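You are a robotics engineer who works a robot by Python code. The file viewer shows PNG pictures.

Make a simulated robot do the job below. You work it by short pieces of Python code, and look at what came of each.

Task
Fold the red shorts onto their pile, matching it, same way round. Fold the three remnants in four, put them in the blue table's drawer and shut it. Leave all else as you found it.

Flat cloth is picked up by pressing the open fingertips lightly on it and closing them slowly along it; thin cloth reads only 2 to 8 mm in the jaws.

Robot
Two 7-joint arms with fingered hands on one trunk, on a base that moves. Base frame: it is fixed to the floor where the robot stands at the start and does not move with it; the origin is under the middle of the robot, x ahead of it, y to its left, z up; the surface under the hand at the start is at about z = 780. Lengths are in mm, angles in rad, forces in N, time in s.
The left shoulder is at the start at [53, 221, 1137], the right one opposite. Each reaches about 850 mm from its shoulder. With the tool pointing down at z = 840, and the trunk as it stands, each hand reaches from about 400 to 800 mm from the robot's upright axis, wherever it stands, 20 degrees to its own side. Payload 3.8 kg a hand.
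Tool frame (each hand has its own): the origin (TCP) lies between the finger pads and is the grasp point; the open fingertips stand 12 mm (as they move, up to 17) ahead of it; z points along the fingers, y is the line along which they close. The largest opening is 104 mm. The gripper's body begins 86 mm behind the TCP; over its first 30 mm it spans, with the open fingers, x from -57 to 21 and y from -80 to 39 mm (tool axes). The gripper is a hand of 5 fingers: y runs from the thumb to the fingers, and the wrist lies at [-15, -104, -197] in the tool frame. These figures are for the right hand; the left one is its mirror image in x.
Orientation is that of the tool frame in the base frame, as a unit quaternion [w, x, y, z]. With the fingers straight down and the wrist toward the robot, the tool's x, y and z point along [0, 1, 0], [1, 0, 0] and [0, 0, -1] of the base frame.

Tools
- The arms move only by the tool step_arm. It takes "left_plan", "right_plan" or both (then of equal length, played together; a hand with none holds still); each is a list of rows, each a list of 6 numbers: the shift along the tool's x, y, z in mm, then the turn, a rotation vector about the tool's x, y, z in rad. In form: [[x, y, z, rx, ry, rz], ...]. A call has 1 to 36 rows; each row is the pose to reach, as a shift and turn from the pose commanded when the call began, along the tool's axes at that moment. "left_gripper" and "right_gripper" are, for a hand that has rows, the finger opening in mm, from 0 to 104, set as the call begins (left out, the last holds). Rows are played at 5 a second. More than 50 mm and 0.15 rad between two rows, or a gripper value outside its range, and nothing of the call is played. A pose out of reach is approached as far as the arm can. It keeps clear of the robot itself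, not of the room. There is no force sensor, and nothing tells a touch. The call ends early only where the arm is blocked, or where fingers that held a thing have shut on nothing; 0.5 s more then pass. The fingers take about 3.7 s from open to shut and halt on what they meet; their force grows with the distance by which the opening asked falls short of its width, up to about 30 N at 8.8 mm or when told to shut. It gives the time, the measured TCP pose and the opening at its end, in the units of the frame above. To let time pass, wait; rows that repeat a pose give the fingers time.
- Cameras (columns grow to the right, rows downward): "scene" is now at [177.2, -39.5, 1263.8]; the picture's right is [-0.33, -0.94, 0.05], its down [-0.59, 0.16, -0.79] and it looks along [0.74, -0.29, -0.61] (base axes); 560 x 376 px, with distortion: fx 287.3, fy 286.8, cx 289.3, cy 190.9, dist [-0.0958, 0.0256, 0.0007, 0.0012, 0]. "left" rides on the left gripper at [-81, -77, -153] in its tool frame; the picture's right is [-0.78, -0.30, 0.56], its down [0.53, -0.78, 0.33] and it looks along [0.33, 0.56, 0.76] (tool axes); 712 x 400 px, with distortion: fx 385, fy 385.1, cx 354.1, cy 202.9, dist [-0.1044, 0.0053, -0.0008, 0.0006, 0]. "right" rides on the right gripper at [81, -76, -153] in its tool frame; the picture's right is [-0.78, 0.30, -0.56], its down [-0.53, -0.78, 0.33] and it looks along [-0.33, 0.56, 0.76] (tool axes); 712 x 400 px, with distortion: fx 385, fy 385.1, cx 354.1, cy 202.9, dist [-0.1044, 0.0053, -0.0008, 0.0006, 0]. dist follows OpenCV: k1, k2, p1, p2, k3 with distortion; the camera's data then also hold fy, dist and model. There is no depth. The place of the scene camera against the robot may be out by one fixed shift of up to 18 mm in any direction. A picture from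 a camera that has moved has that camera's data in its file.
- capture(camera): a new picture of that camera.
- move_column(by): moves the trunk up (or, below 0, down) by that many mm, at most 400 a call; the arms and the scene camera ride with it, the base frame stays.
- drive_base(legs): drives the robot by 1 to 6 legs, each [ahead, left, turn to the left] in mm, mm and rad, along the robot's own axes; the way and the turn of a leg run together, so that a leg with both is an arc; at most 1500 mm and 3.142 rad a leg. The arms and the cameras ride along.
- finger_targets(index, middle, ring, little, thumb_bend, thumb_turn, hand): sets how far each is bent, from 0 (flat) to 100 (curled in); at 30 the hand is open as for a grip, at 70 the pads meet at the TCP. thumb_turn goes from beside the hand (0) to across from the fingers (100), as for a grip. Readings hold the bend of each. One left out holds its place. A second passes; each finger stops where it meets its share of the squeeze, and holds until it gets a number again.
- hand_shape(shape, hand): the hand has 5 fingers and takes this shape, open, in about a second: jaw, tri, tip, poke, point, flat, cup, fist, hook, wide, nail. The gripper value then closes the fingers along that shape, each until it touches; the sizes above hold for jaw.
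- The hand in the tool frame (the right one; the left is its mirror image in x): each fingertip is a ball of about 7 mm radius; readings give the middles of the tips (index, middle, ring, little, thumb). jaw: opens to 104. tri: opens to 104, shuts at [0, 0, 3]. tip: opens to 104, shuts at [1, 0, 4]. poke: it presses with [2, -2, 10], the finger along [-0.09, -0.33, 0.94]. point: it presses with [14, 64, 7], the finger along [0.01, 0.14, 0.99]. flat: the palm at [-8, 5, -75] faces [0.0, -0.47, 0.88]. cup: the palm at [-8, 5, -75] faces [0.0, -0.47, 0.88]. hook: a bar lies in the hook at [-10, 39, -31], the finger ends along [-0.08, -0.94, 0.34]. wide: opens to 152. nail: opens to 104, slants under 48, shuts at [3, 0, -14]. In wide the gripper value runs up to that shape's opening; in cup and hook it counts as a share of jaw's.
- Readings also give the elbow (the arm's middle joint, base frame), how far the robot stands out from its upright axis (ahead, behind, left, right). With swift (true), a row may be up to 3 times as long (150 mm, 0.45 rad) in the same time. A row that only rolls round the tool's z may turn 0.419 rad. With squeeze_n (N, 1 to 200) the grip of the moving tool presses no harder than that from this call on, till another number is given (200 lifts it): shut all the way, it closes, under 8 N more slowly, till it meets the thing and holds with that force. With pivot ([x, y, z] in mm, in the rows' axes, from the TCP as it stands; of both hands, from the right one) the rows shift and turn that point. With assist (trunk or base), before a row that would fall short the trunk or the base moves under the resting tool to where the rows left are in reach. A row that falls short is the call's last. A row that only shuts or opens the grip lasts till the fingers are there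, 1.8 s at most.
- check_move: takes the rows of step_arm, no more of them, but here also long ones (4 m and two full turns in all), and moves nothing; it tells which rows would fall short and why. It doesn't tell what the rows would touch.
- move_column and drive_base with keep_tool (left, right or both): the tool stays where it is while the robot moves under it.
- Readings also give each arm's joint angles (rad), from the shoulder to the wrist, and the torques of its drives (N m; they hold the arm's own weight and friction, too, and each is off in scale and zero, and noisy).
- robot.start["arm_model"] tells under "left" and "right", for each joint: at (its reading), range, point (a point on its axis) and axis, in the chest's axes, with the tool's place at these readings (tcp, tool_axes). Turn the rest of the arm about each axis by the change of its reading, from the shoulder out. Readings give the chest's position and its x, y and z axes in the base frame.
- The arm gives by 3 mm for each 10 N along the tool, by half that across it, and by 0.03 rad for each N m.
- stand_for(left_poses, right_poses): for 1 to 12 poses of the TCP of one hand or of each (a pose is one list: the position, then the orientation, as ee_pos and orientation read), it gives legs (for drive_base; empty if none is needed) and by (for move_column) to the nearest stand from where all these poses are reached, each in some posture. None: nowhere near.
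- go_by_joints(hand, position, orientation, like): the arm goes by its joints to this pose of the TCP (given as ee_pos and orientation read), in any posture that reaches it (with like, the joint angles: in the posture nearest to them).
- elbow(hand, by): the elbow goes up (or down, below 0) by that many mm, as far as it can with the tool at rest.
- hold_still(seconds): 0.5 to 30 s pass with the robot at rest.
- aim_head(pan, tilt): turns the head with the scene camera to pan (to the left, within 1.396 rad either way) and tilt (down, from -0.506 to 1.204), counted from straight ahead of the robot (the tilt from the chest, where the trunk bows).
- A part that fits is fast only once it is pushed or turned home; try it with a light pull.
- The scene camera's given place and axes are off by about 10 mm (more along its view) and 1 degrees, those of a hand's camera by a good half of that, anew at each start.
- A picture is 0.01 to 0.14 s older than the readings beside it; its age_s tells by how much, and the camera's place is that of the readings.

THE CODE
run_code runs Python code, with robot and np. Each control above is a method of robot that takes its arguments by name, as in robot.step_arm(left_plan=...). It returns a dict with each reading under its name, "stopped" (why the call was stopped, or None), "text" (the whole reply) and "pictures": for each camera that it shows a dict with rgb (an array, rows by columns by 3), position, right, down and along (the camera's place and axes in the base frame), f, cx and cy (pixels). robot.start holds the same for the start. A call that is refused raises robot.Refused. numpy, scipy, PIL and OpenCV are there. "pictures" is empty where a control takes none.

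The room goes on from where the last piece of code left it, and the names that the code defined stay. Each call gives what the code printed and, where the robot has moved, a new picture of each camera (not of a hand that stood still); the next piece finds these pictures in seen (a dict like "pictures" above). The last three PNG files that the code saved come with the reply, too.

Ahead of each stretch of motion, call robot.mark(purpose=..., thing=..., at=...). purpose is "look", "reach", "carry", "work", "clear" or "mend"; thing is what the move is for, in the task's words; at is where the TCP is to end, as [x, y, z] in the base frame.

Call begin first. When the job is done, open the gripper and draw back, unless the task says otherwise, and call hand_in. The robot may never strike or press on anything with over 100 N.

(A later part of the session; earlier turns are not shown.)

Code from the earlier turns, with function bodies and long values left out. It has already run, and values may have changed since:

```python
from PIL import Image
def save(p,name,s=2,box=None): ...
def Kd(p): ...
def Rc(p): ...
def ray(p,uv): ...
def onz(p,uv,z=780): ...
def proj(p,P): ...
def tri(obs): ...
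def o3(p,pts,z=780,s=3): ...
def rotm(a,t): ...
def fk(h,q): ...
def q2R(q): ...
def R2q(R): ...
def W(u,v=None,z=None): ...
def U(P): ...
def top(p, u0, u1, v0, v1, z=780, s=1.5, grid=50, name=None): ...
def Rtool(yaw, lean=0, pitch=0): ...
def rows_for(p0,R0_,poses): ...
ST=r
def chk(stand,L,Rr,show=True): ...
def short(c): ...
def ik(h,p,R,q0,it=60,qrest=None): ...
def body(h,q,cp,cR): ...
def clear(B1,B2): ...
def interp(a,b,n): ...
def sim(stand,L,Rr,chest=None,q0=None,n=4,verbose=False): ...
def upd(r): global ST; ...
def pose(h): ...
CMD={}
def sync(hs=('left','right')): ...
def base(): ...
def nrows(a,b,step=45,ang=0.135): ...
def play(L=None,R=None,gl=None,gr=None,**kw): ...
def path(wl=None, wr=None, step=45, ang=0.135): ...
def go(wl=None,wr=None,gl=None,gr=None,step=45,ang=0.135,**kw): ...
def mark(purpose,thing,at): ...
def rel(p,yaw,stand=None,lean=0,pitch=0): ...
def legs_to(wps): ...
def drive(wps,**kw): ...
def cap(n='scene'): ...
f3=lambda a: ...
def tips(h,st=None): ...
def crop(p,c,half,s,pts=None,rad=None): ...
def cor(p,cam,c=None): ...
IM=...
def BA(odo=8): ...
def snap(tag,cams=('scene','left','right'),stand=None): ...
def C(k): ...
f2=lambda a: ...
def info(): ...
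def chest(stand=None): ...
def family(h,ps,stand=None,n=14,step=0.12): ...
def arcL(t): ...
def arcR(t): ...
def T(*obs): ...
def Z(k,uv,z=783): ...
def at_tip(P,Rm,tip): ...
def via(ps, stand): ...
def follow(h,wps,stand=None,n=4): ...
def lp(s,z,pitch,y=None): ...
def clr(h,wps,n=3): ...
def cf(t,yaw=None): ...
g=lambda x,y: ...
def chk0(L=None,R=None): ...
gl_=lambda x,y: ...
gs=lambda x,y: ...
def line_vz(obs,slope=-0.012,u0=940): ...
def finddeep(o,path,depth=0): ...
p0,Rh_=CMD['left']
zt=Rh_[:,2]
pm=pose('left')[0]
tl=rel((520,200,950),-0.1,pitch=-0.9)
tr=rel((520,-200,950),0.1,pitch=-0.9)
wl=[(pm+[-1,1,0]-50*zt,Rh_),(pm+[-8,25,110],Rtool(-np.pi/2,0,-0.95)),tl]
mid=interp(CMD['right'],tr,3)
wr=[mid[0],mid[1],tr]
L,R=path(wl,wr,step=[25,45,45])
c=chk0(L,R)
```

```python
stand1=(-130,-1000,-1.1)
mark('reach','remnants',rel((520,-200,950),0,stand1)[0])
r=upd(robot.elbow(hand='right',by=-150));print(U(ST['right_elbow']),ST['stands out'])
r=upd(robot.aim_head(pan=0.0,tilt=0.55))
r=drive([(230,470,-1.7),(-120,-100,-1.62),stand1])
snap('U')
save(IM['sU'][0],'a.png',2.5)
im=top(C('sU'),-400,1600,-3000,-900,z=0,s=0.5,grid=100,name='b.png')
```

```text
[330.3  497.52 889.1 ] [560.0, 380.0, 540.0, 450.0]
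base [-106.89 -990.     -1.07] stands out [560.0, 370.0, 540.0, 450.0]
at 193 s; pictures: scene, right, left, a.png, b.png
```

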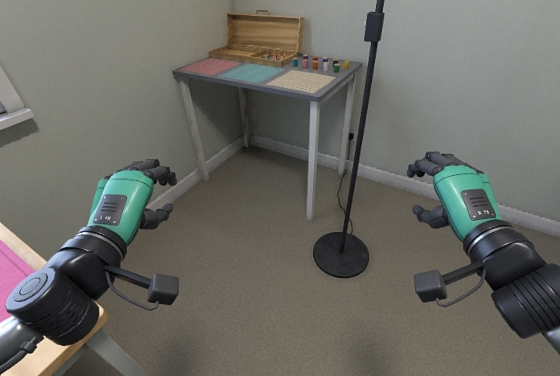

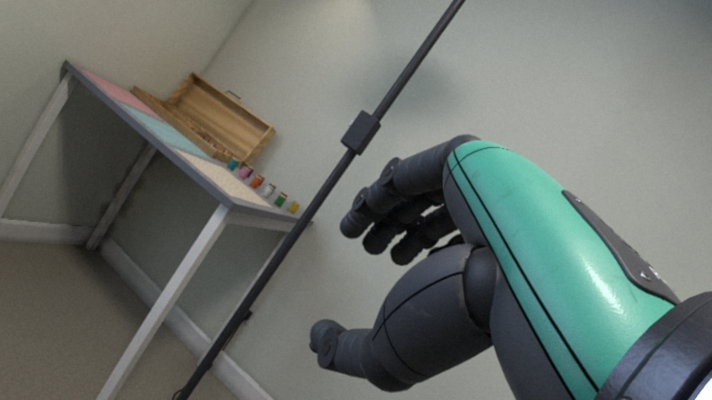

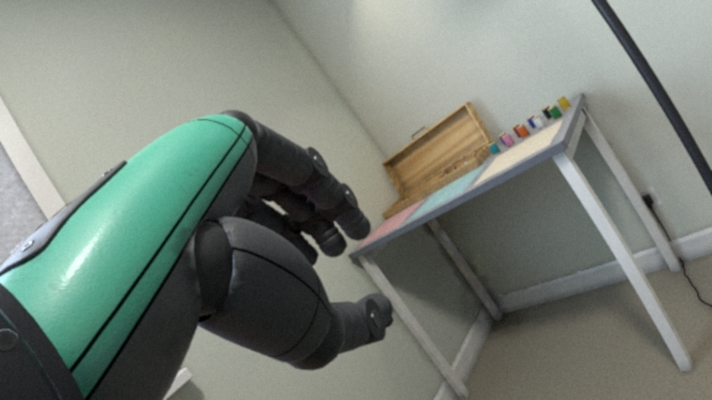

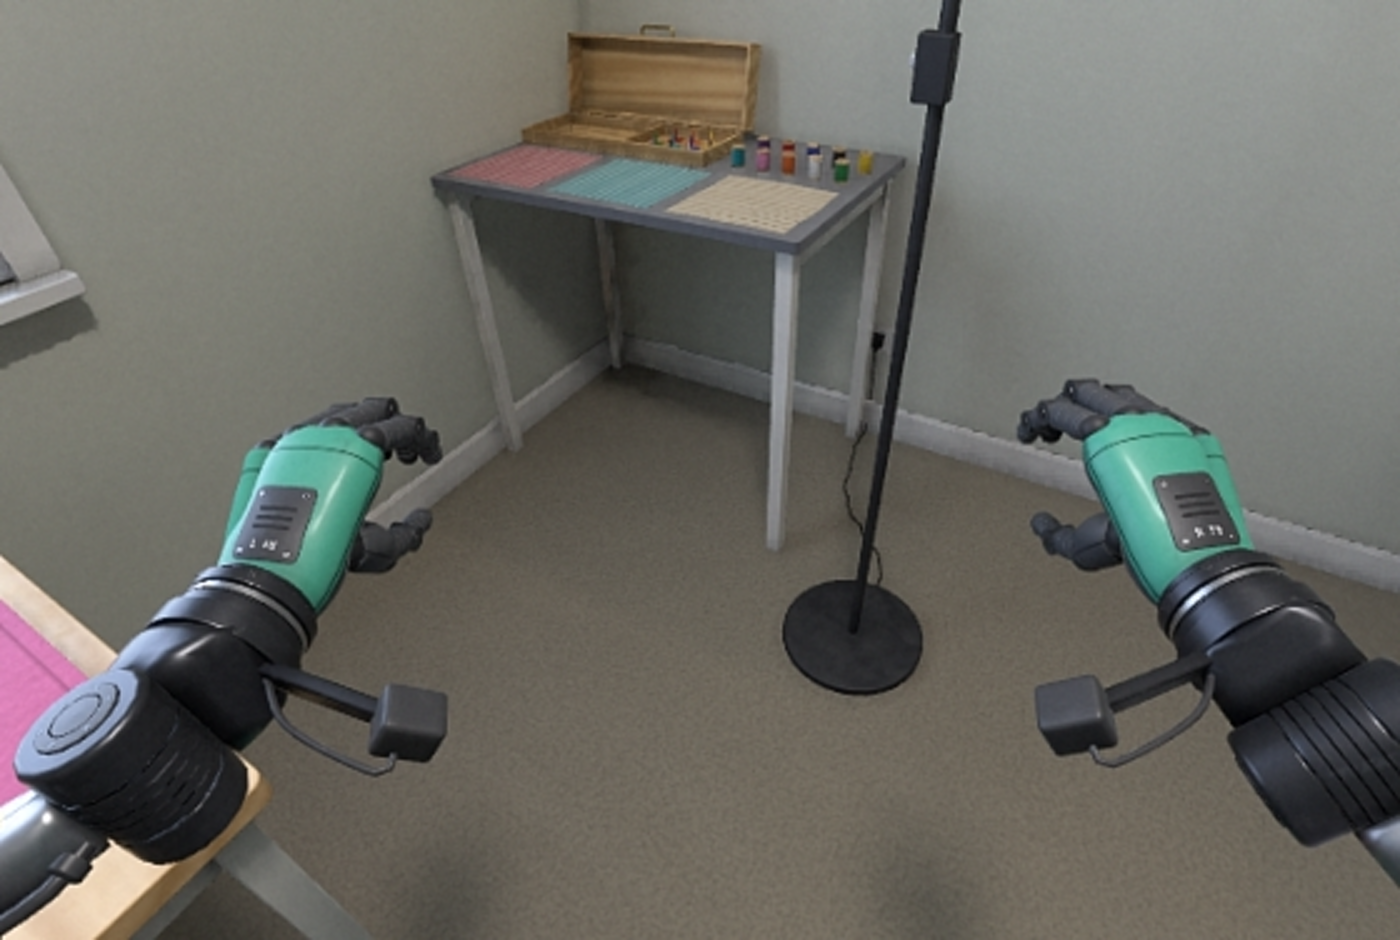

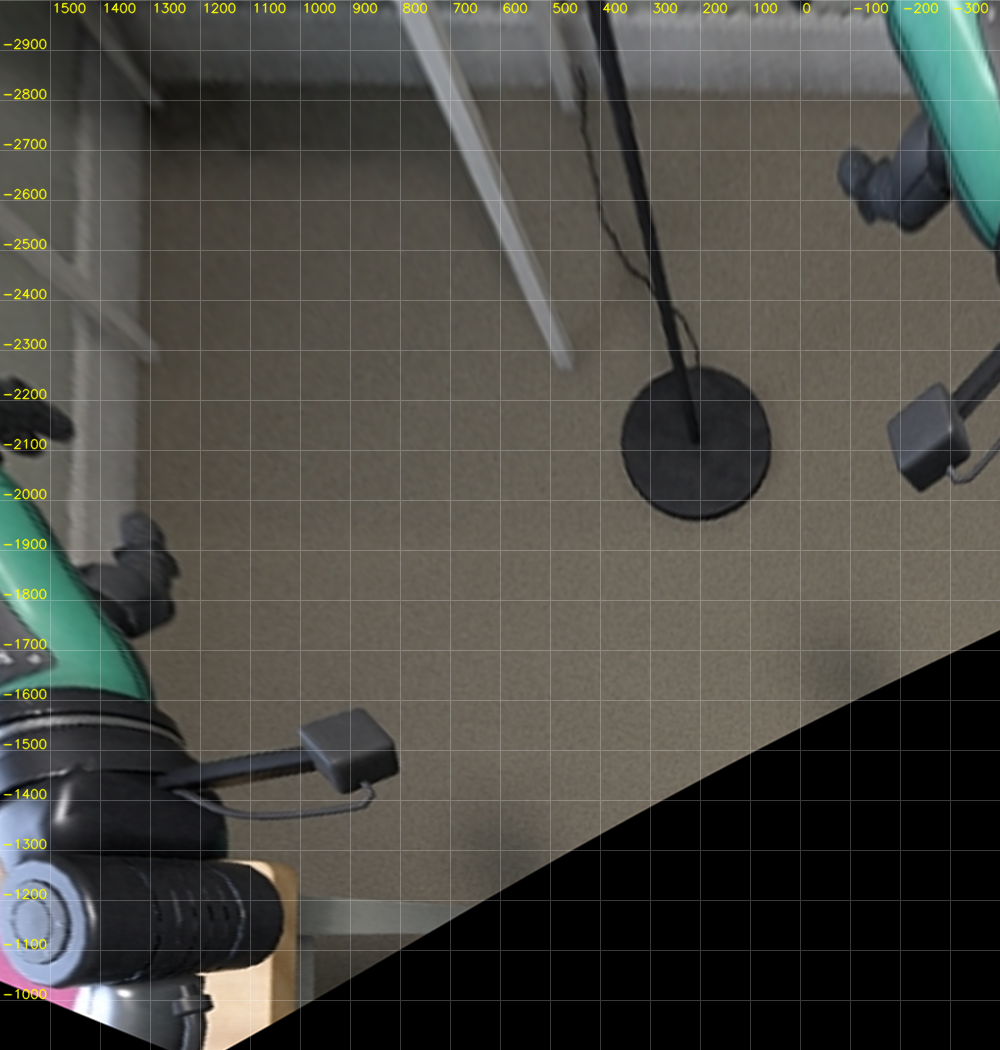

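```python
Image.fromarray(crop(C('sU'),(268,65),(110,55),6)).save('a.png')
Image.fromarray(crop(C('rU'),(190,150),(140,100),4)).save('b.png')
Image.fromarray(crop(C('lU'),(470,180),(140,100),4)).save('c.png')
```

```text
at 193 s; pictures: a.png, b.png, c.png
```

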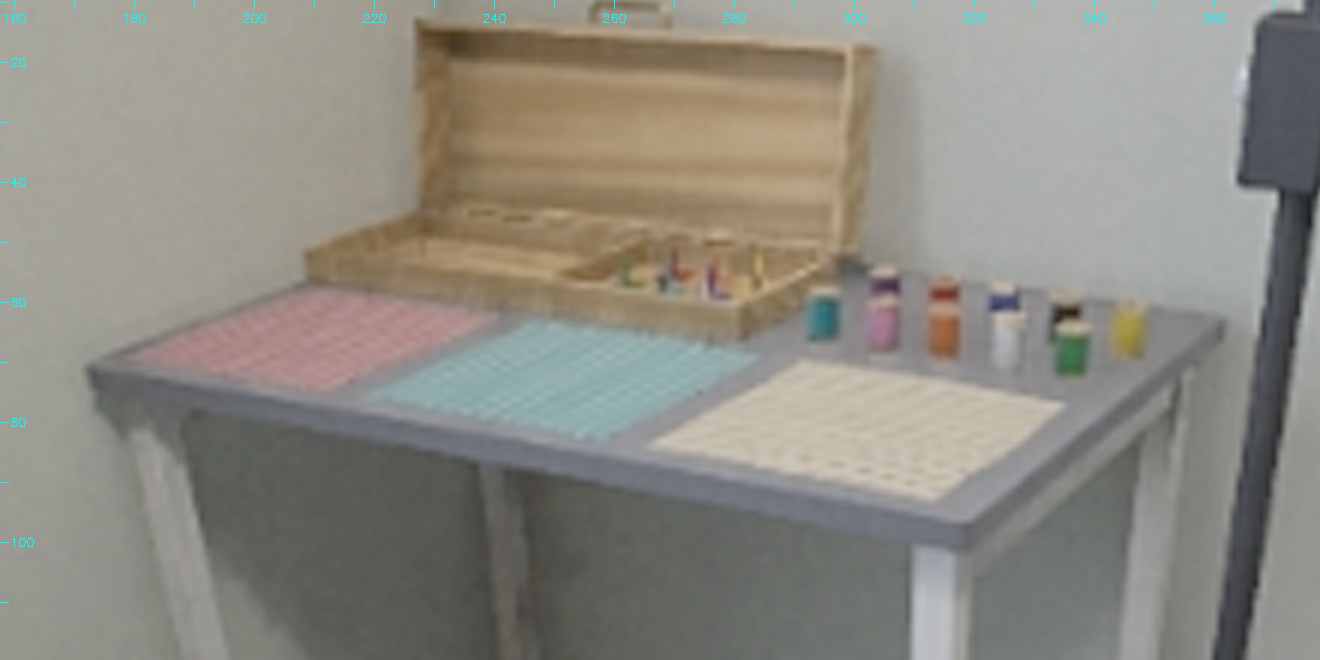

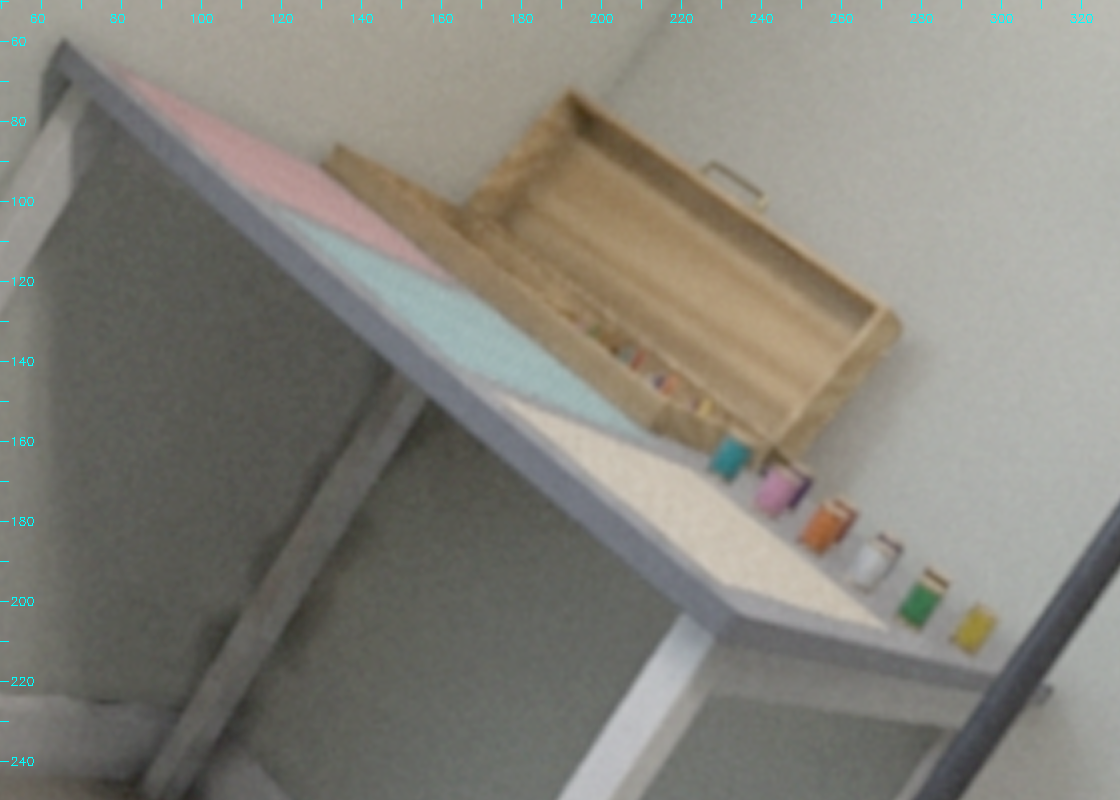

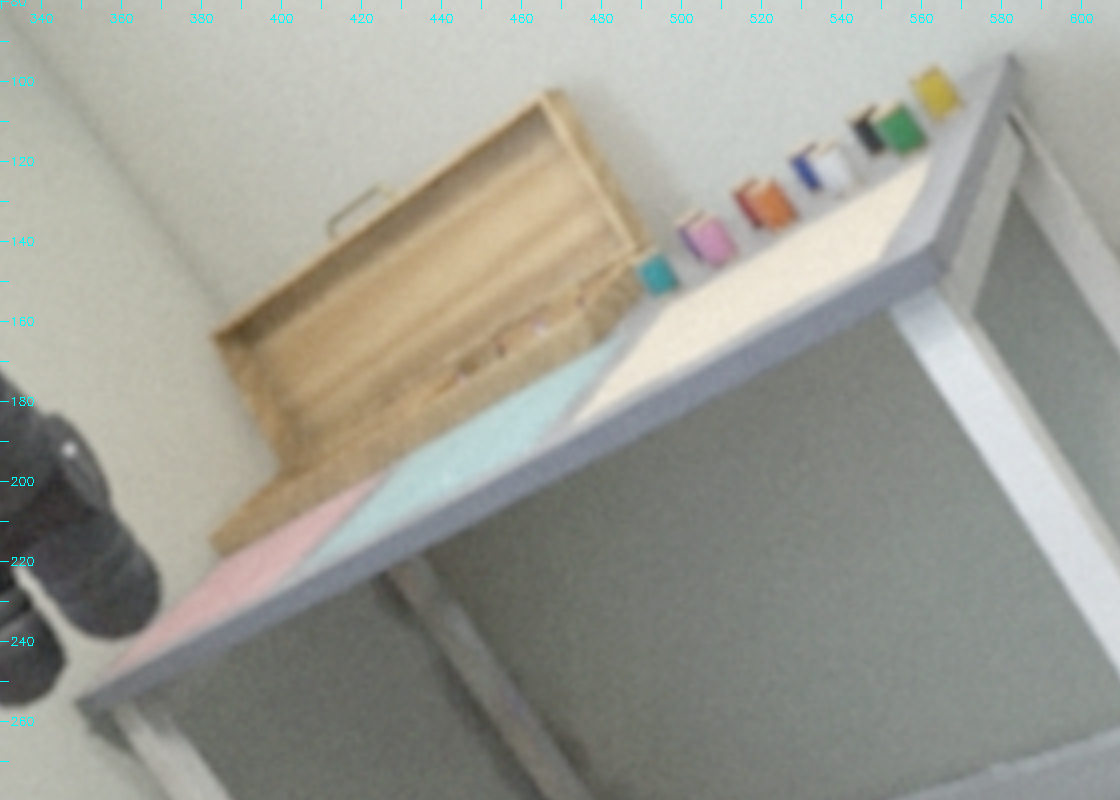

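```python
def cp_(c,half,s): return lambda x,y:(int(c[0]-half[0])+(x+0.5)/s-0.5,int(c[1]-half[1])+(y+0.5)/s-0.5)
a_=cp_((268,65),(110,55),6);b_=cp_((190,150),(140,100),4);c_=cp_((470,180),(140,100),4)
print('FR',T(('sU',a_(965,522)),('rU',b_(735,615)),('lU',c_(932,248))))
print('FL',T(('sU',a_(88,366)),('rU',b_(66,38)),('lU',c_(78,700))))
print('BR',T(('sU',a_(1225,318)),('rU',b_(1052,688)),('lU',c_(1012,55))))
print('lidL',T(('sU',a_(417,20)),('rU',b_(572,90)),('lU',c_(213,335))))
print('lidR',T(('sU',a_(850,45)),('rU',b_(888,305)),('lU',c_(548,90))))
print('boxFL',T(('sU',a_(306,255)),('rU',b_(337,145)),('lU',c_(210,540))))
print('cream BR',T(('sU',a_(1067,403)),('rU',b_(887,628)),('lU',c_(930,157))))
print('cream FL',T(('sU',a_(650,444)),('rU',b_(492,392)),('lU',c_(570,423))))
print('cream FR',T(('sU',a_(932,502)),('rU',b_(722,588)),('lU',c_(882,258))))
print('lamp sw',T(('sU',(374,26)),('rU',(361,133))))
print('wood corner',Z('sU',(104,308),780))
im=top(C('sU'),350,1450,-2900,-2150,z=780,s=1.1,grid=50,name='a.png')
```

```text
FR (array([  453. , -2269.7,   760.4]), [4.1, 5.4, 1.8])
FL (array([ 1365.7, -2285.5,   758.2]), [6.4, 6.2, 4.8])
BR (array([  449.3, -2904.2,   753. ]), [6.5, 5.2, 3.1])
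lidL (array([ 1377.4, -2854.8,   978. ]), [6.4, 8.8, 6.4])
lidR (array([  814.1, -2805.8,   984.6]), [3.8, 5.9, 2.1])
boxFL (array([ 1363.8, -2601.5,   786. ]), [8.7, 7.0, 7.6])
cream BR (array([  483.8, -2550.3,   763.7]), [6.6, 6.1, 4.7])
cream FL (array([  742. , -2295.5,   766.2]), [7.3, 7.2, 5.5])
cream FR (array([  487.6, -2291.6,   763.7]), [2.0, 4.9, 4.0])
lamp sw (array([  222.5, -2131.8,  1082.9]), [3.0, 3.0])
wood corner [[  392.9 -1194.3   780. ]]
at 193 s; pictures: a.png
```

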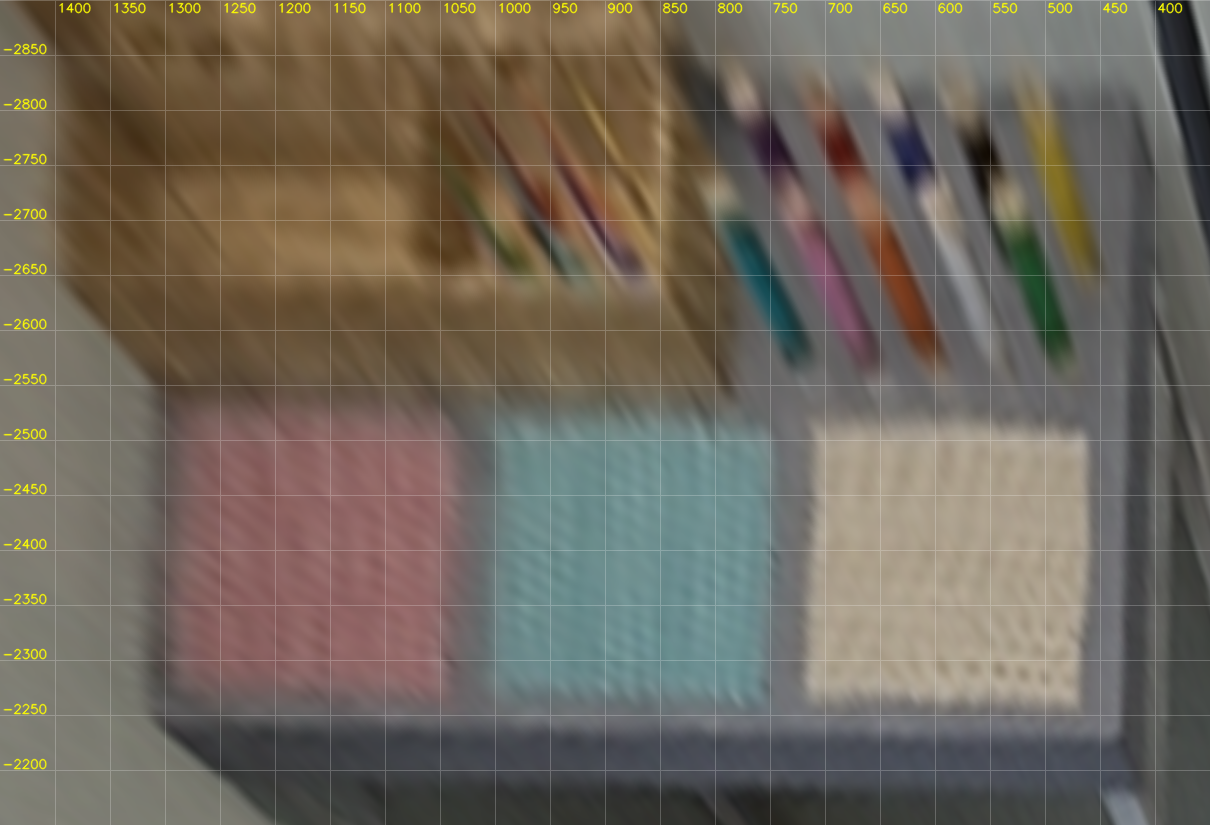

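```python
AM=robot.start['arm_model']
for h in('left','right'):
    js=AM[h]['joints'] if 'joints' in AM[h] else AM[h]
    print(h,[ (j['range']) for j in js] if isinstance(js,list) else js.keys())
t,R,P,A=fk('left',ST['left_joint angles']);print(np.round(P),np.linalg.norm(P[3]-P[1]),np.linalg.norm(P[5]-P[3]),np.linalg.norm(P[6]-P[5]))
print(chest())
```

```text
left dict_keys(['at', 'range', 'point', 'axis', 'slides', 'tcp', 'tool_axes'])
right dict_keys(['at', 'range', 'point', 'axis', 'slides', 'tcp', 'tool_axes'])
[[  40.  152.    0.]
 [  40.  221.    0.]
 [  43.  296.  -46.]
 [  80.  464. -160.]
 [ 169.  401. -153.]
 [ 314.  238. -106.]
 [ 369.  233.  -99.]] 293.5356406172834 329.3630587734488 55.08765741978878
(array([  -99.38, -1001.88,  1143.3 ]), array([[ 0.48,  0.87,  0.07],
       [-0.86,  0.49, -0.13],
       [-0.15, -0.  ,  0.99]]))
at 193 s; pictures: none, as the robot has not moved
```

```python
POLE=np.array([215,-2122.]);WALL=1338
b=base();Rz=rotm([0,0,1],-b[2]);cp,cR=chest();CP0=Rz@(cp-[b[0],b[1],0]);CR0=Rz@cR;print(CP0,CR0)
def chs(stand,dz=0,c0=None,R0_=None):
    Rz=rotm([0,0,1],stand[2]);return np.array([stand[0],stand[1],0])+Rz@((CP0 if c0 is None else c0)+[0,0,dz]),Rz@(CR0 if R0_ is None else R0_)
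def obsclr(B):
    return (WALL-(B[:,0]+B[:,3]).max(), (np.linalg.norm(B[:,:2]-POLE,axis=1)-B[:,3]-20).min())
def fam(h,ps,cp,cR,q0,n=16,step=0.12):
    p,R=cR.T@(np.array(ps[0],float)-cp),cR.T@ps[1]
    q0,e,er=ik(h,p,R,q0,200)
    if e>2 or er>0.02: return [],q0,e
    out=[(0,q0)]
    for sg in(-1,1):
        q=q0.copy();nv=None
        for k in range(n):
            t,Rt,P,A=fk(h,q);J=np.vstack([(np.cross(A,t-P)/300).T,A.T]);v=np.linalg.svd(J)[2][-1]
            v=v*np.sign(v[2])*sg if nv is None else v*np.sign(v@nv)
            nv=v;q,e2,er=ik(h,p,R,q+step*v)
            if e2>2 or er>0.02:break
            out.append((sg*(k+1),q.copy()))
    return sorted(out,key=lambda a:a[0]),q0,e
def trial(h,wps,stand,dz,q0=None,verb=True,cc=None):
    cp,cR=cc or chs(stand,dz);q=np.array(ST[h+'_joint angles'] if q0 is None else q0);t,R,_,_=fk(h,q);cur=(cR@t+cp,cR@R);res=[]
    for w in wps:
        w=(np.array(w[0],float),w[1])
        for p,R in interp(cur,w,5): q,e,er=ik(h,cR.T@(p-cp),cR.T@R,q)
        cur=w;B,P=body(h,q,cp,cR);c0=obsclr(B)
        F,_,_=fam(h,w,cp,cR,q);cs=np.array([obsclr(body(h,qq,cp,cR)[0]) for _,qq in F]) if F else np.full((1,2),np.nan)
        res.append((e,*c0,*cs.min(0)))
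        if verb: print(' ',h,np.round(w[0]),'e %.0f'%e,'elbow',np.round(P[3]),'wall,pole',np.round(c0),'worst',np.round(cs.min(0)),np.round(q,2))
    return np.array(res),q
def two(uc,half,v,z,pitch,yaw=-np.pi/2,lean=0.12,toe=0.08):
    n=np.array([-np.sin(yaw),np.cos(yaw),0]);c=np.array([uc,v,z],float)
    return (c+half*n,Rtool(yaw-toe,-lean,pitch)),(c-half*n,Rtool(yaw+toe,lean,pitch))
a,bb=two(880,105,-2495,790,0);print(a[0]+a[1]@[15,-104,-197],bb[0]+bb[1]@[-15,-104,-197])
for uc,stands in[(880,[(760,-1820,-1.45),(720,-1830,-1.35)]),(593,[(720,-1820,-1.75),(760,-1830,-1.85)]),(1030,[(780,-1860,-1.25),(720,-1880,-1.1)])]:
  for stand in stands:
    for dz in(0,120):
        print(uc,stand,dz)
        W_=[two(uc,105,-2495,792,0),two(uc,105,-2390,900,-0.3),two(uc,105,-2285,805,-0.7)]
        trial('left',[w[0] for w in W_],stand,dz);trial('right',[w[1] for w in W_],stand,dz)
```

```text
0 elbow [ 1185. -1955.  1134.] wall,pole [ 81. 677.] worst [ 74. 677.] [ 1.06  0.86 -1.31  1.68  0.45 -0.56  0.99]
  left [  985. -2285.   805.] e 0 elbow [ 1025. -1766.   982.] wall,pole [241. 659.] worst [217. 608.] [-0.13  0.34 -0.21  1.71 -1.49  0.08  1.86]
  right [  775. -2495.   792.] e 0 elbow [  555. -2118.  1035.] wall,pole [476. 248.] worst [476. 205.] [ 0.77  0.06 -0.5   0.97  0.06 -0.9   0.65]
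  right [  775. -2390.   900.] e 0 elbow [  491. -2020.   979.] wall,pole [476. 202.] worst [476. 108.] [ 0.35  0.21 -0.57  1.84 -0.31 -1.15  0.88]
  right [  775. -2285.   805.] e 0 elbow [  468. -1905.   969.] wall,pole [472. 241.] worst [472. 130.] [-0.05  0.21 -0.74  1.7  -1.4  -0.86  1.72]
593 (720, -1820, -1.75) 0
  left [  698. -2495.   792.] e 0 elbow [  958. -2144.   961.] wall,pole [308. 466.] worst [275. 466.] [ 0.98  0.31 -0.81  1.25  0.41 -1.15  0.78]
  left [  698. -2390.   900.] e 0 elbow [ 1025. -2106.   940.] wall,pole [241. 399.] worst [201. 399.] [ 0.8   0.53 -0.83  2.02  0.1  -1.43  1.08]
  left [  698. -2285.   805.] e 0 elbow [ 1061. -2010.   895.] wall,pole [205. 373.] worst [200. 372.] [ 0.4   0.62 -1.16  2.11 -0.85 -1.31  1.58]
  right [  488. -2495.   792.] e 0 elbow [  398. -2067.   987.] wall,pole [763.  99.] worst [724.  57.] [ 1.1   0.25 -0.72  0.92  0.74 -0.98  0.14]
  right [  488. -2390.   900.] e 0 elbow [  304. -1955.   949.] wall,pole [763.  96.] worst [695.  47.] [ 0.73  0.66 -0.58  1.89  0.56 -1.06  0.54]
  right [  488. -2285.   805.] e 0 elbow [  342. -1769.   895.] wall,pole [759. 157.] worst [744. 135.] [-0.12  0.61 -0.31  2.12 -0.27 -0.38  0.88]
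593 (720, -1820, -1.75) 120
  left [  698. -2495.   792.] e 0 elbow [  928. -2131.  1063.] wall,pole [338. 466.] worst [320. 466.] [ 0.92  0.2  -0.87  0.91  0.34 -0.83  0.79]
  left [  698. -2390.   900.] e 0 elbow [ 1025. -2065.  1027.] wall,pole [241. 399.] worst [213. 399.] [ 0.61  0.51 -0.88  1.84 -0.11 -1.16  1.17]
  left [  698. -2285.   805.] e 0 elbow [ 1031. -1967.   988.] wall,pole [235. 373.] worst [227. 372.] [ 0.24  0.47 -1.08  1.72 -1.13 -1.09  1.84]
  right [  488. -2495.   792.] e 2 elbow [  469. -2097.  1130.] wall,pole [763. 163.] worst [763. 163.] [ 1.19 -0.01 -0.73  0.19  0.97 -0.57 -0.27]
  right [  488. -2390.   900.] e 0 elbow [  314. -1932.  1048.] wall,pole [763. 109.] worst [690.  32.] [ 0.61  0.64 -0.7   1.71  0.42 -0.76  0.58]
  right [  488. -2285.   805.] e 0 elbow [  416. -1767.   982.] wall,pole [759. 157.] worst [759. 157.] [-0.14  0.33 -0.25  1.73 -0.45 -0.02  0.82]
593 (760, -1830, -1.85) 0
  left [  698. -2495.   792.] e 0 elbow [  981. -2167.   951.] wall,pole [285. 466.] worst [251. 466.] [ 0.92  0.36 -0.76  1.34  0.34 -1.21  0.86]
  left [  698. -2390.   900.] e 0 elbow [ 1035. -2138.   933.] wall,pole [231. 399.] worst [194. 399.] [ 0.76  0.52 -0.81  2.05  0.03 -1.52  1.13]
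  left [  698. -2285.   805.] e 0 elbow [ 1068. -2056.   890.] wall,pole [198. 373.] worst [198. 372.] [ 0.42  0.58 -1.2   2.1  -0.88 -1.45  1.59]
  right [  488. -2495.   792.] e 0 elbow [  437. -2065.  1007.] wall,pole [754. 137.] worst [720. 105.] [ 1.18  0.16 -0.76  0.74  0.84 -0.93 -0.01]
  right [  488. -2390.   900.] e 0 elbow [  334. -1939.   958.] wall,pole [754. 118.] worst [674.  77.] [ 0.81  0.64 -0.64  1.8   0.67 -1.    0.43]
  right [  488. -2285.   805.] e 0 elbow [  371. -1760.   901.] wall,pole [754. 157.] worst [709. 156.] [-0.03  0.67 -0.35  2.06 -0.04 -0.31  0.71]
593 (760, -1830, -1.85) 120
  left [  698. -2495.   792.] e 0 elbow [  956. -2150.  1051.] wall,pole [310. 466.] worst [290. 466.] [ 0.85  0.26 -0.82  1.03  0.25 -0.9   0.9 ]
  left [  698. -2390.   900.] e 0 elbow [ 1040. -2094.  1020.] wall,pole [226. 399.] worst [203. 399.] [ 0.56  0.5  -0.85  1.87 -0.18 -1.24  1.23]
  left [  698. -2285.   805.] e 0 elbow [ 1045. -2007.   984.] wall,pole [221. 373.] worst [219. 372.] [ 0.25  0.44 -1.12  1.71 -1.13 -1.22  1.85]
  right [  488. -2495.   792.] e 15 elbow [  486. -2079.  1126.] wall,pole [754. 183.] worst [nan nan] [ 1.18 -0.01 -0.8   0.25  1.03 -0.59 -0.32]
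  right [  488. -2390.   900.] e 0 elbow [  344. -1921.  1056.] wall,pole [754. 125.] worst [670.  65.] [ 0.7   0.63 -0.78  1.62  0.56 -0.7   0.46]
  right [  488. -2285.   805.] e 0 elbow [  425. -1769.   990.] wall,pole [754. 157.] worst [754. 157.] [-0.03  0.45 -0.36  1.67 -0.15  0.01  0.62]
1030 (780, -1860, -1.25) 0
  left [ 1135. -2495.   792.] e 0 elbow [ 1156. -2068.  1029.] wall,pole [ 98. 771.] worst [ 98. 751.] [ 1.28  0.32 -1.06  0.73  1.23 -0.85 -0.12]
  left [ 1135. -2390.   900.] e 0 elbow [ 1270. -1919.  1034.] wall,pole [ -4. 771.] worst [-20. 771.] [ 1.06  0.95 -0.97  1.77  0.98 -0.74  0.44]
  left [ 1135. -2285.   805.] e 0 elbow [ 1224. -1762.   956.] wall,pole [ 42. 771.] worst [-13. 771.] [-0.03  0.94 -0.33  2.   -0.16 -0.13  1.09]
  right [  925. -2495.   792.] e 0 elbow [  657. -2160.   916.] wall,pole [326. 329.] worst [326. 298.] [ 0.77  0.02 -0.46  1.32 -0.05 -1.31  0.74]
  right [  925. -2390.   900.] e 0 elbow [  630. -2111.   878.] wall,pole [326. 323.] worst [326. 266.] [ 0.56  0.07 -0.65  1.96 -0.37 -1.56  0.87]
  right [  925. -2285.   805.] e 0 elbow [  561. -2028.   849.] wall,pole [322. 266.] worst [322. 249.] [ 0.23  0.23 -1.06  1.94 -1.12 -1.37  1.44]
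1030 (780, -1860, -1.25) 120
  left [ 1135. -2495.   792.] e 15 elbow [ 1093. -2089.  1128.] wall,pole [106. 771.] worst [nan nan] [ 1.22  0.1  -1.14  0.25  1.53 -0.59 -0.52]
  left [ 1135. -2390.   900.] e 0 elbow [ 1259. -1925.  1134.] wall,pole [  7. 771.] worst [ -6. 771.] [ 1.02  0.9  -1.22  1.59  0.82 -0.44  0.54]
  left [ 1135. -2285.   805.] e 0 elbow [ 1164. -1779.  1017.] wall,pole [102. 771.] worst [ 40. 771.] [ 0.    0.65 -0.37  1.61 -0.14  0.14  0.8 ]
  right [  925. -2495.   792.] e 0 elbow [  669. -2143.  1027.] wall,pole [326. 329.] worst [326. 318.] [ 0.72 -0.04 -0.44  0.99 -0.15 -0.96  0.79]
  right [  925. -2390.   900.] e 0 elbow [  617. -2051.   974.] wall,pole [326. 317.] worst [326. 252.] [ 0.33  0.04 -0.61  1.78 -0.53 -1.22  0.96]
  right [  925. -2285.   805.] e 0 elbow [  582. -1974.   964.] wall,pole [322. 304.] worst [322. 264.] [ 0.06  0.09 -0.9   1.55 -1.41 -1.1   1.75]
1030 (720, -1880, -1.1) 0
  left [ 1135. -2495.   792.] e 9 elbow [ 1055. -2087.  1065.] wall,pole [104. 715.] worst [nan nan] [ 1.42  0.02 -1.04  0.21  1.43 -0.83 -0.55]
  left [ 1135. -2390.   900.] e 0 elbow [ 1204. -1907.  1034.] wall,pole [ 62. 715.] worst [ 45. 715.] [ 1.16  0.82 -1.04  1.57  1.21 -0.71  0.13]
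  left [ 1135. -2285.   805.] e 0 elbow [ 1184. -1766.   983.] wall,pole [ 82. 715.] worst [ 45. 715.] [ 0.37  1.04 -0.7   1.82  0.67  0.02  0.39]
  right [  925. -2495.   792.] e 0 elbow [  638. -2184.   905.] wall,pole [326. 276.] worst [326. 269.] [ 0.72  0.01 -0.38  1.38 -0.16 -1.37  0.81]
  right [  925. -2390.   900.] e 0 elbow [  619. -2139.   875.] wall,pole [326. 276.] worst [326. 266.] [ 0.53  0.02 -0.63  1.95 -0.51 -1.63  0.92]
  right [  925. -2285.   805.] e 0 elbow [  557. -2075.   848.] wall,pole [322. 253.] worst [322. 250.] [ 0.26  0.14 -1.06  1.85 -1.17 -1.51  1.47]
1030 (720, -1880, -1.1) 120
  left [ 1135. -2495.   792.] e 40 elbow [ 1056. -2067.  1135.] wall,pole [122. 715.] worst [nan nan] [ 1.29  0.07 -1.56  0.27  1.96 -0.55 -0.62]
  left [ 1135. -2390.   900.] e 0 elbow [ 1206. -1943.  1204.] wall,pole [ 60. 715.] worst [ 60. 715.] [ 1.53  0.76 -1.89  1.38  1.42 -0.15  0.25]
  left [ 1135. -2285.   805.] e 0 elbow [ 1161. -1803.  1064.] wall,pole [104. 715.] worst [ 58. 715.] [ 0.46  0.86 -0.94  1.43  0.6   0.3   0.37]
  right [  925. -2495.   792.] e 0 elbow [  644. -2164.  1016.] wall,pole [326. 276.] worst [326. 275.] [ 0.66 -0.04 -0.36  1.08 -0.26 -1.03  0.88]
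  right [  925. -2390.   900.] e 0 elbow [  600. -2079.   973.] wall,pole [326. 276.] worst [326. 255.] [ 0.3  -0.02 -0.57  1.77 -0.66 -1.28  1.03]
  right [  925. -2285.   805.] e 0 elbow [  570. -2021.   965.] wall,pole [322. 276.] worst [322. 260.] [ 0.1   0.   -0.9   1.45 -1.42 -1.25  1.78]
at 193 s; pictures: none, as the robot has not moved
```

```python
def arc(b0,b1,n=10):
    b0=np.array(b0,float);b1=np.array(b1,float);t=b1[2]-b0[2];d=rotm([0,0,1],-b0[2])[:2,:2]@(b1[:2]-b0[:2])
    Vm=lambda t:np.array([[np.sin(t),-(1-np.cos(t))],[1-np.cos(t),np.sin(t)]])/t if abs(t)>1e-4 else np.eye(2)
    d=np.linalg.solve(Vm(t),d)
    return [np.r_[b0[:2]+rotm([0,0,1],b0[2])[:2,:2]@Vm(t*s)@(d*s),b0[2]+t*s] for s in np.linspace(0,1,n+1)[1:]]
def sweep(wps,qs=None,b0=None):
    b=base() if b0 is None else np.array(b0,float);qs=qs or {h:ST[h+'_joint angles'] for h in('left','right')}
    for w in wps:
        m=[]
        for s in arc(b,w):
            cp,cR=chest(s);B=np.vstack([body(h,qs[h],cp,cR)[0] for h in qs])
            m.append([*obsclr(B),(np.linalg.norm(B[:,:2]-[550,-530],axis=1)-B[:,3]-20).min(),np.linalg.norm(s[:2]-[max(s[0],393),-1194 if s[1]<-1194 else s[1]]),np.linalg.norm(s[:2]-POLE)-150,(B[:,2]-B[:,3]).min()])
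        print(w,'wall,pole,post,table(axis),lampfoot(axis),lowest',np.round(np.min(m,0)));b=np.array(w,float)
wps=[(0,-1330,-0.62),(330,-1575,-0.38),(620,-1690,-0.9),(735,-1830,-1.48)]
sweep(wps)
```

```text
(0, -1330, -0.62) wall,pole,post,table(axis),lampfoot(axis),lowest [754. 273. 290. 416. 671. 817.]
(330, -1575, -0.38) wall,pole,post,table(axis),lampfoot(axis),lowest [410.  97. 431. 356. 409. 817.]
(620, -1690, -0.9) wall,pole,post,table(axis),lampfoot(axis),lowest [190.  99. 567. 387. 412. 817.]
(735, -1830, -1.48) wall,pole,post,table(axis),lampfoot(axis),lowest [ 62. 132. 991. 507. 445. 817.]
at 193 s; pictures: none, as the robot has not moved
```

```python
wps=[(-10,-1355,-0.62),(330,-1585,-0.38),(640,-1720,-1.05)]
sweep(wps)
mark('reach','remnants',rel((520,-200,950),0,wps[-1])[0])
r=drive(wps)
snap('V')
save(IM['sV'][0],'a.png',2.5)
im=top(C('sV'),350,1450,-2750,-2150,z=780,s=1.2,grid=50,name='b.png')
```

```text
(-10, -1355, -0.62) wall,pole,post,table(axis),lampfoot(axis),lowest [764. 246. 293. 434. 649. 817.]
(330, -1585, -0.38) wall,pole,post,table(axis),lampfoot(axis),lowest [410.  87. 456. 371. 399. 817.]
(640, -1720, -1.05) wall,pole,post,table(axis),lampfoot(axis),lowest [189.  92. 581. 396. 404. 817.]
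base [  615.01 -1709.19    -1.07] stands out [560.0, 390.0, 540.0, 450.0]
at 202 s; pictures: scene, right, left, a.png, b.png
```

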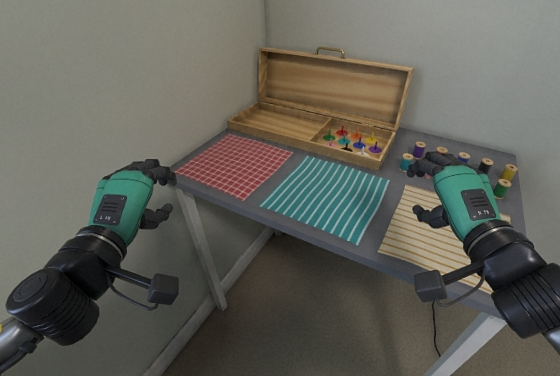

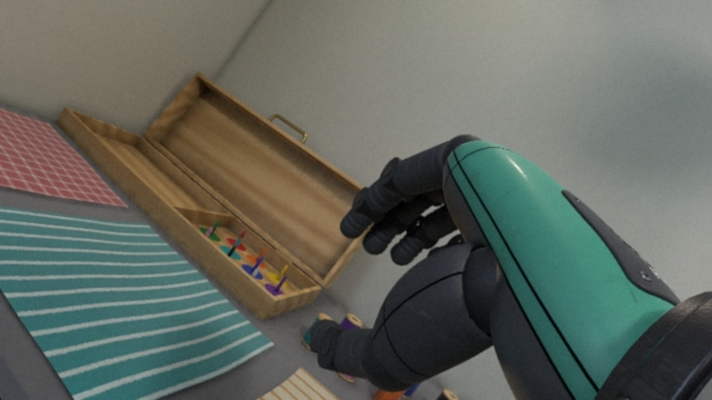

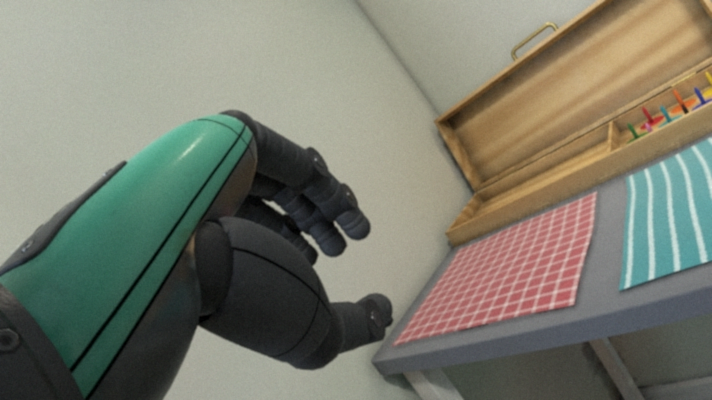

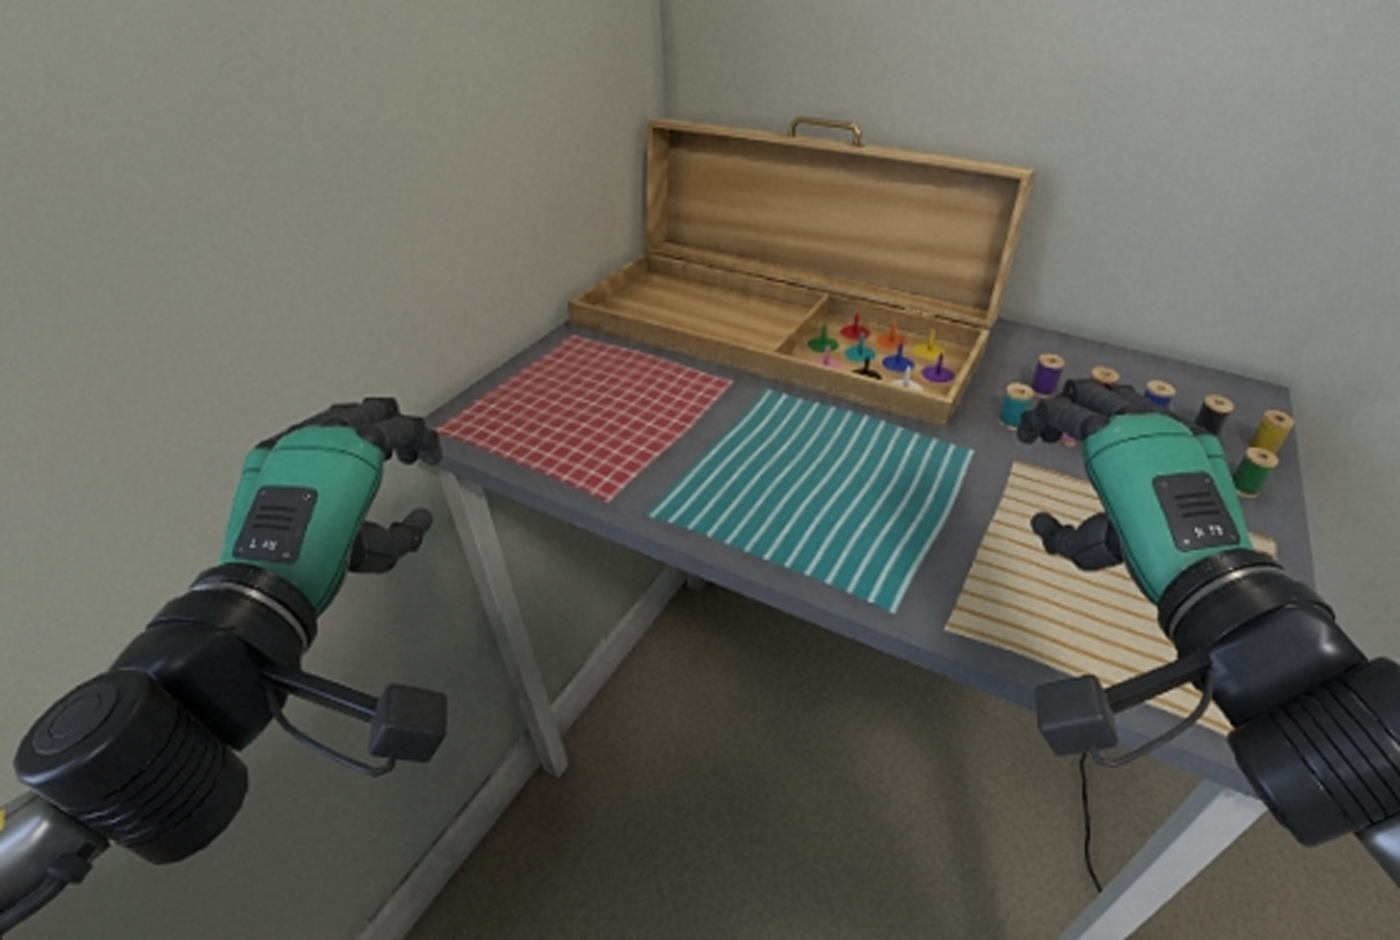

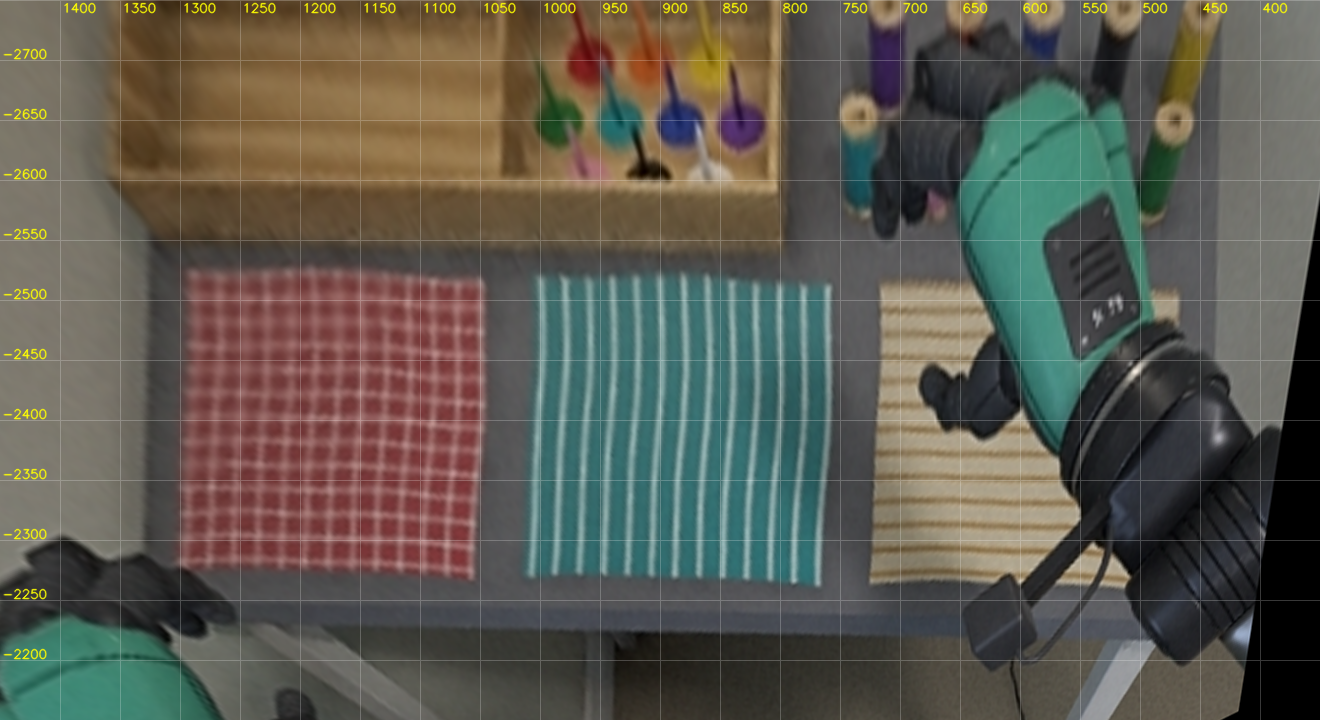

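```python
Image.fromarray(crop(C('sV'),(295,185),(130,75),5)).save('a.png')
Image.fromarray(crop(C('rV'),(180,250),(180,150),3)).save('b.png')
Image.fromarray(crop(C('lV'),(536,260),(176,125),4)).save('c.png')
```

```text
at 202 s; pictures: a.png, b.png, c.png
```

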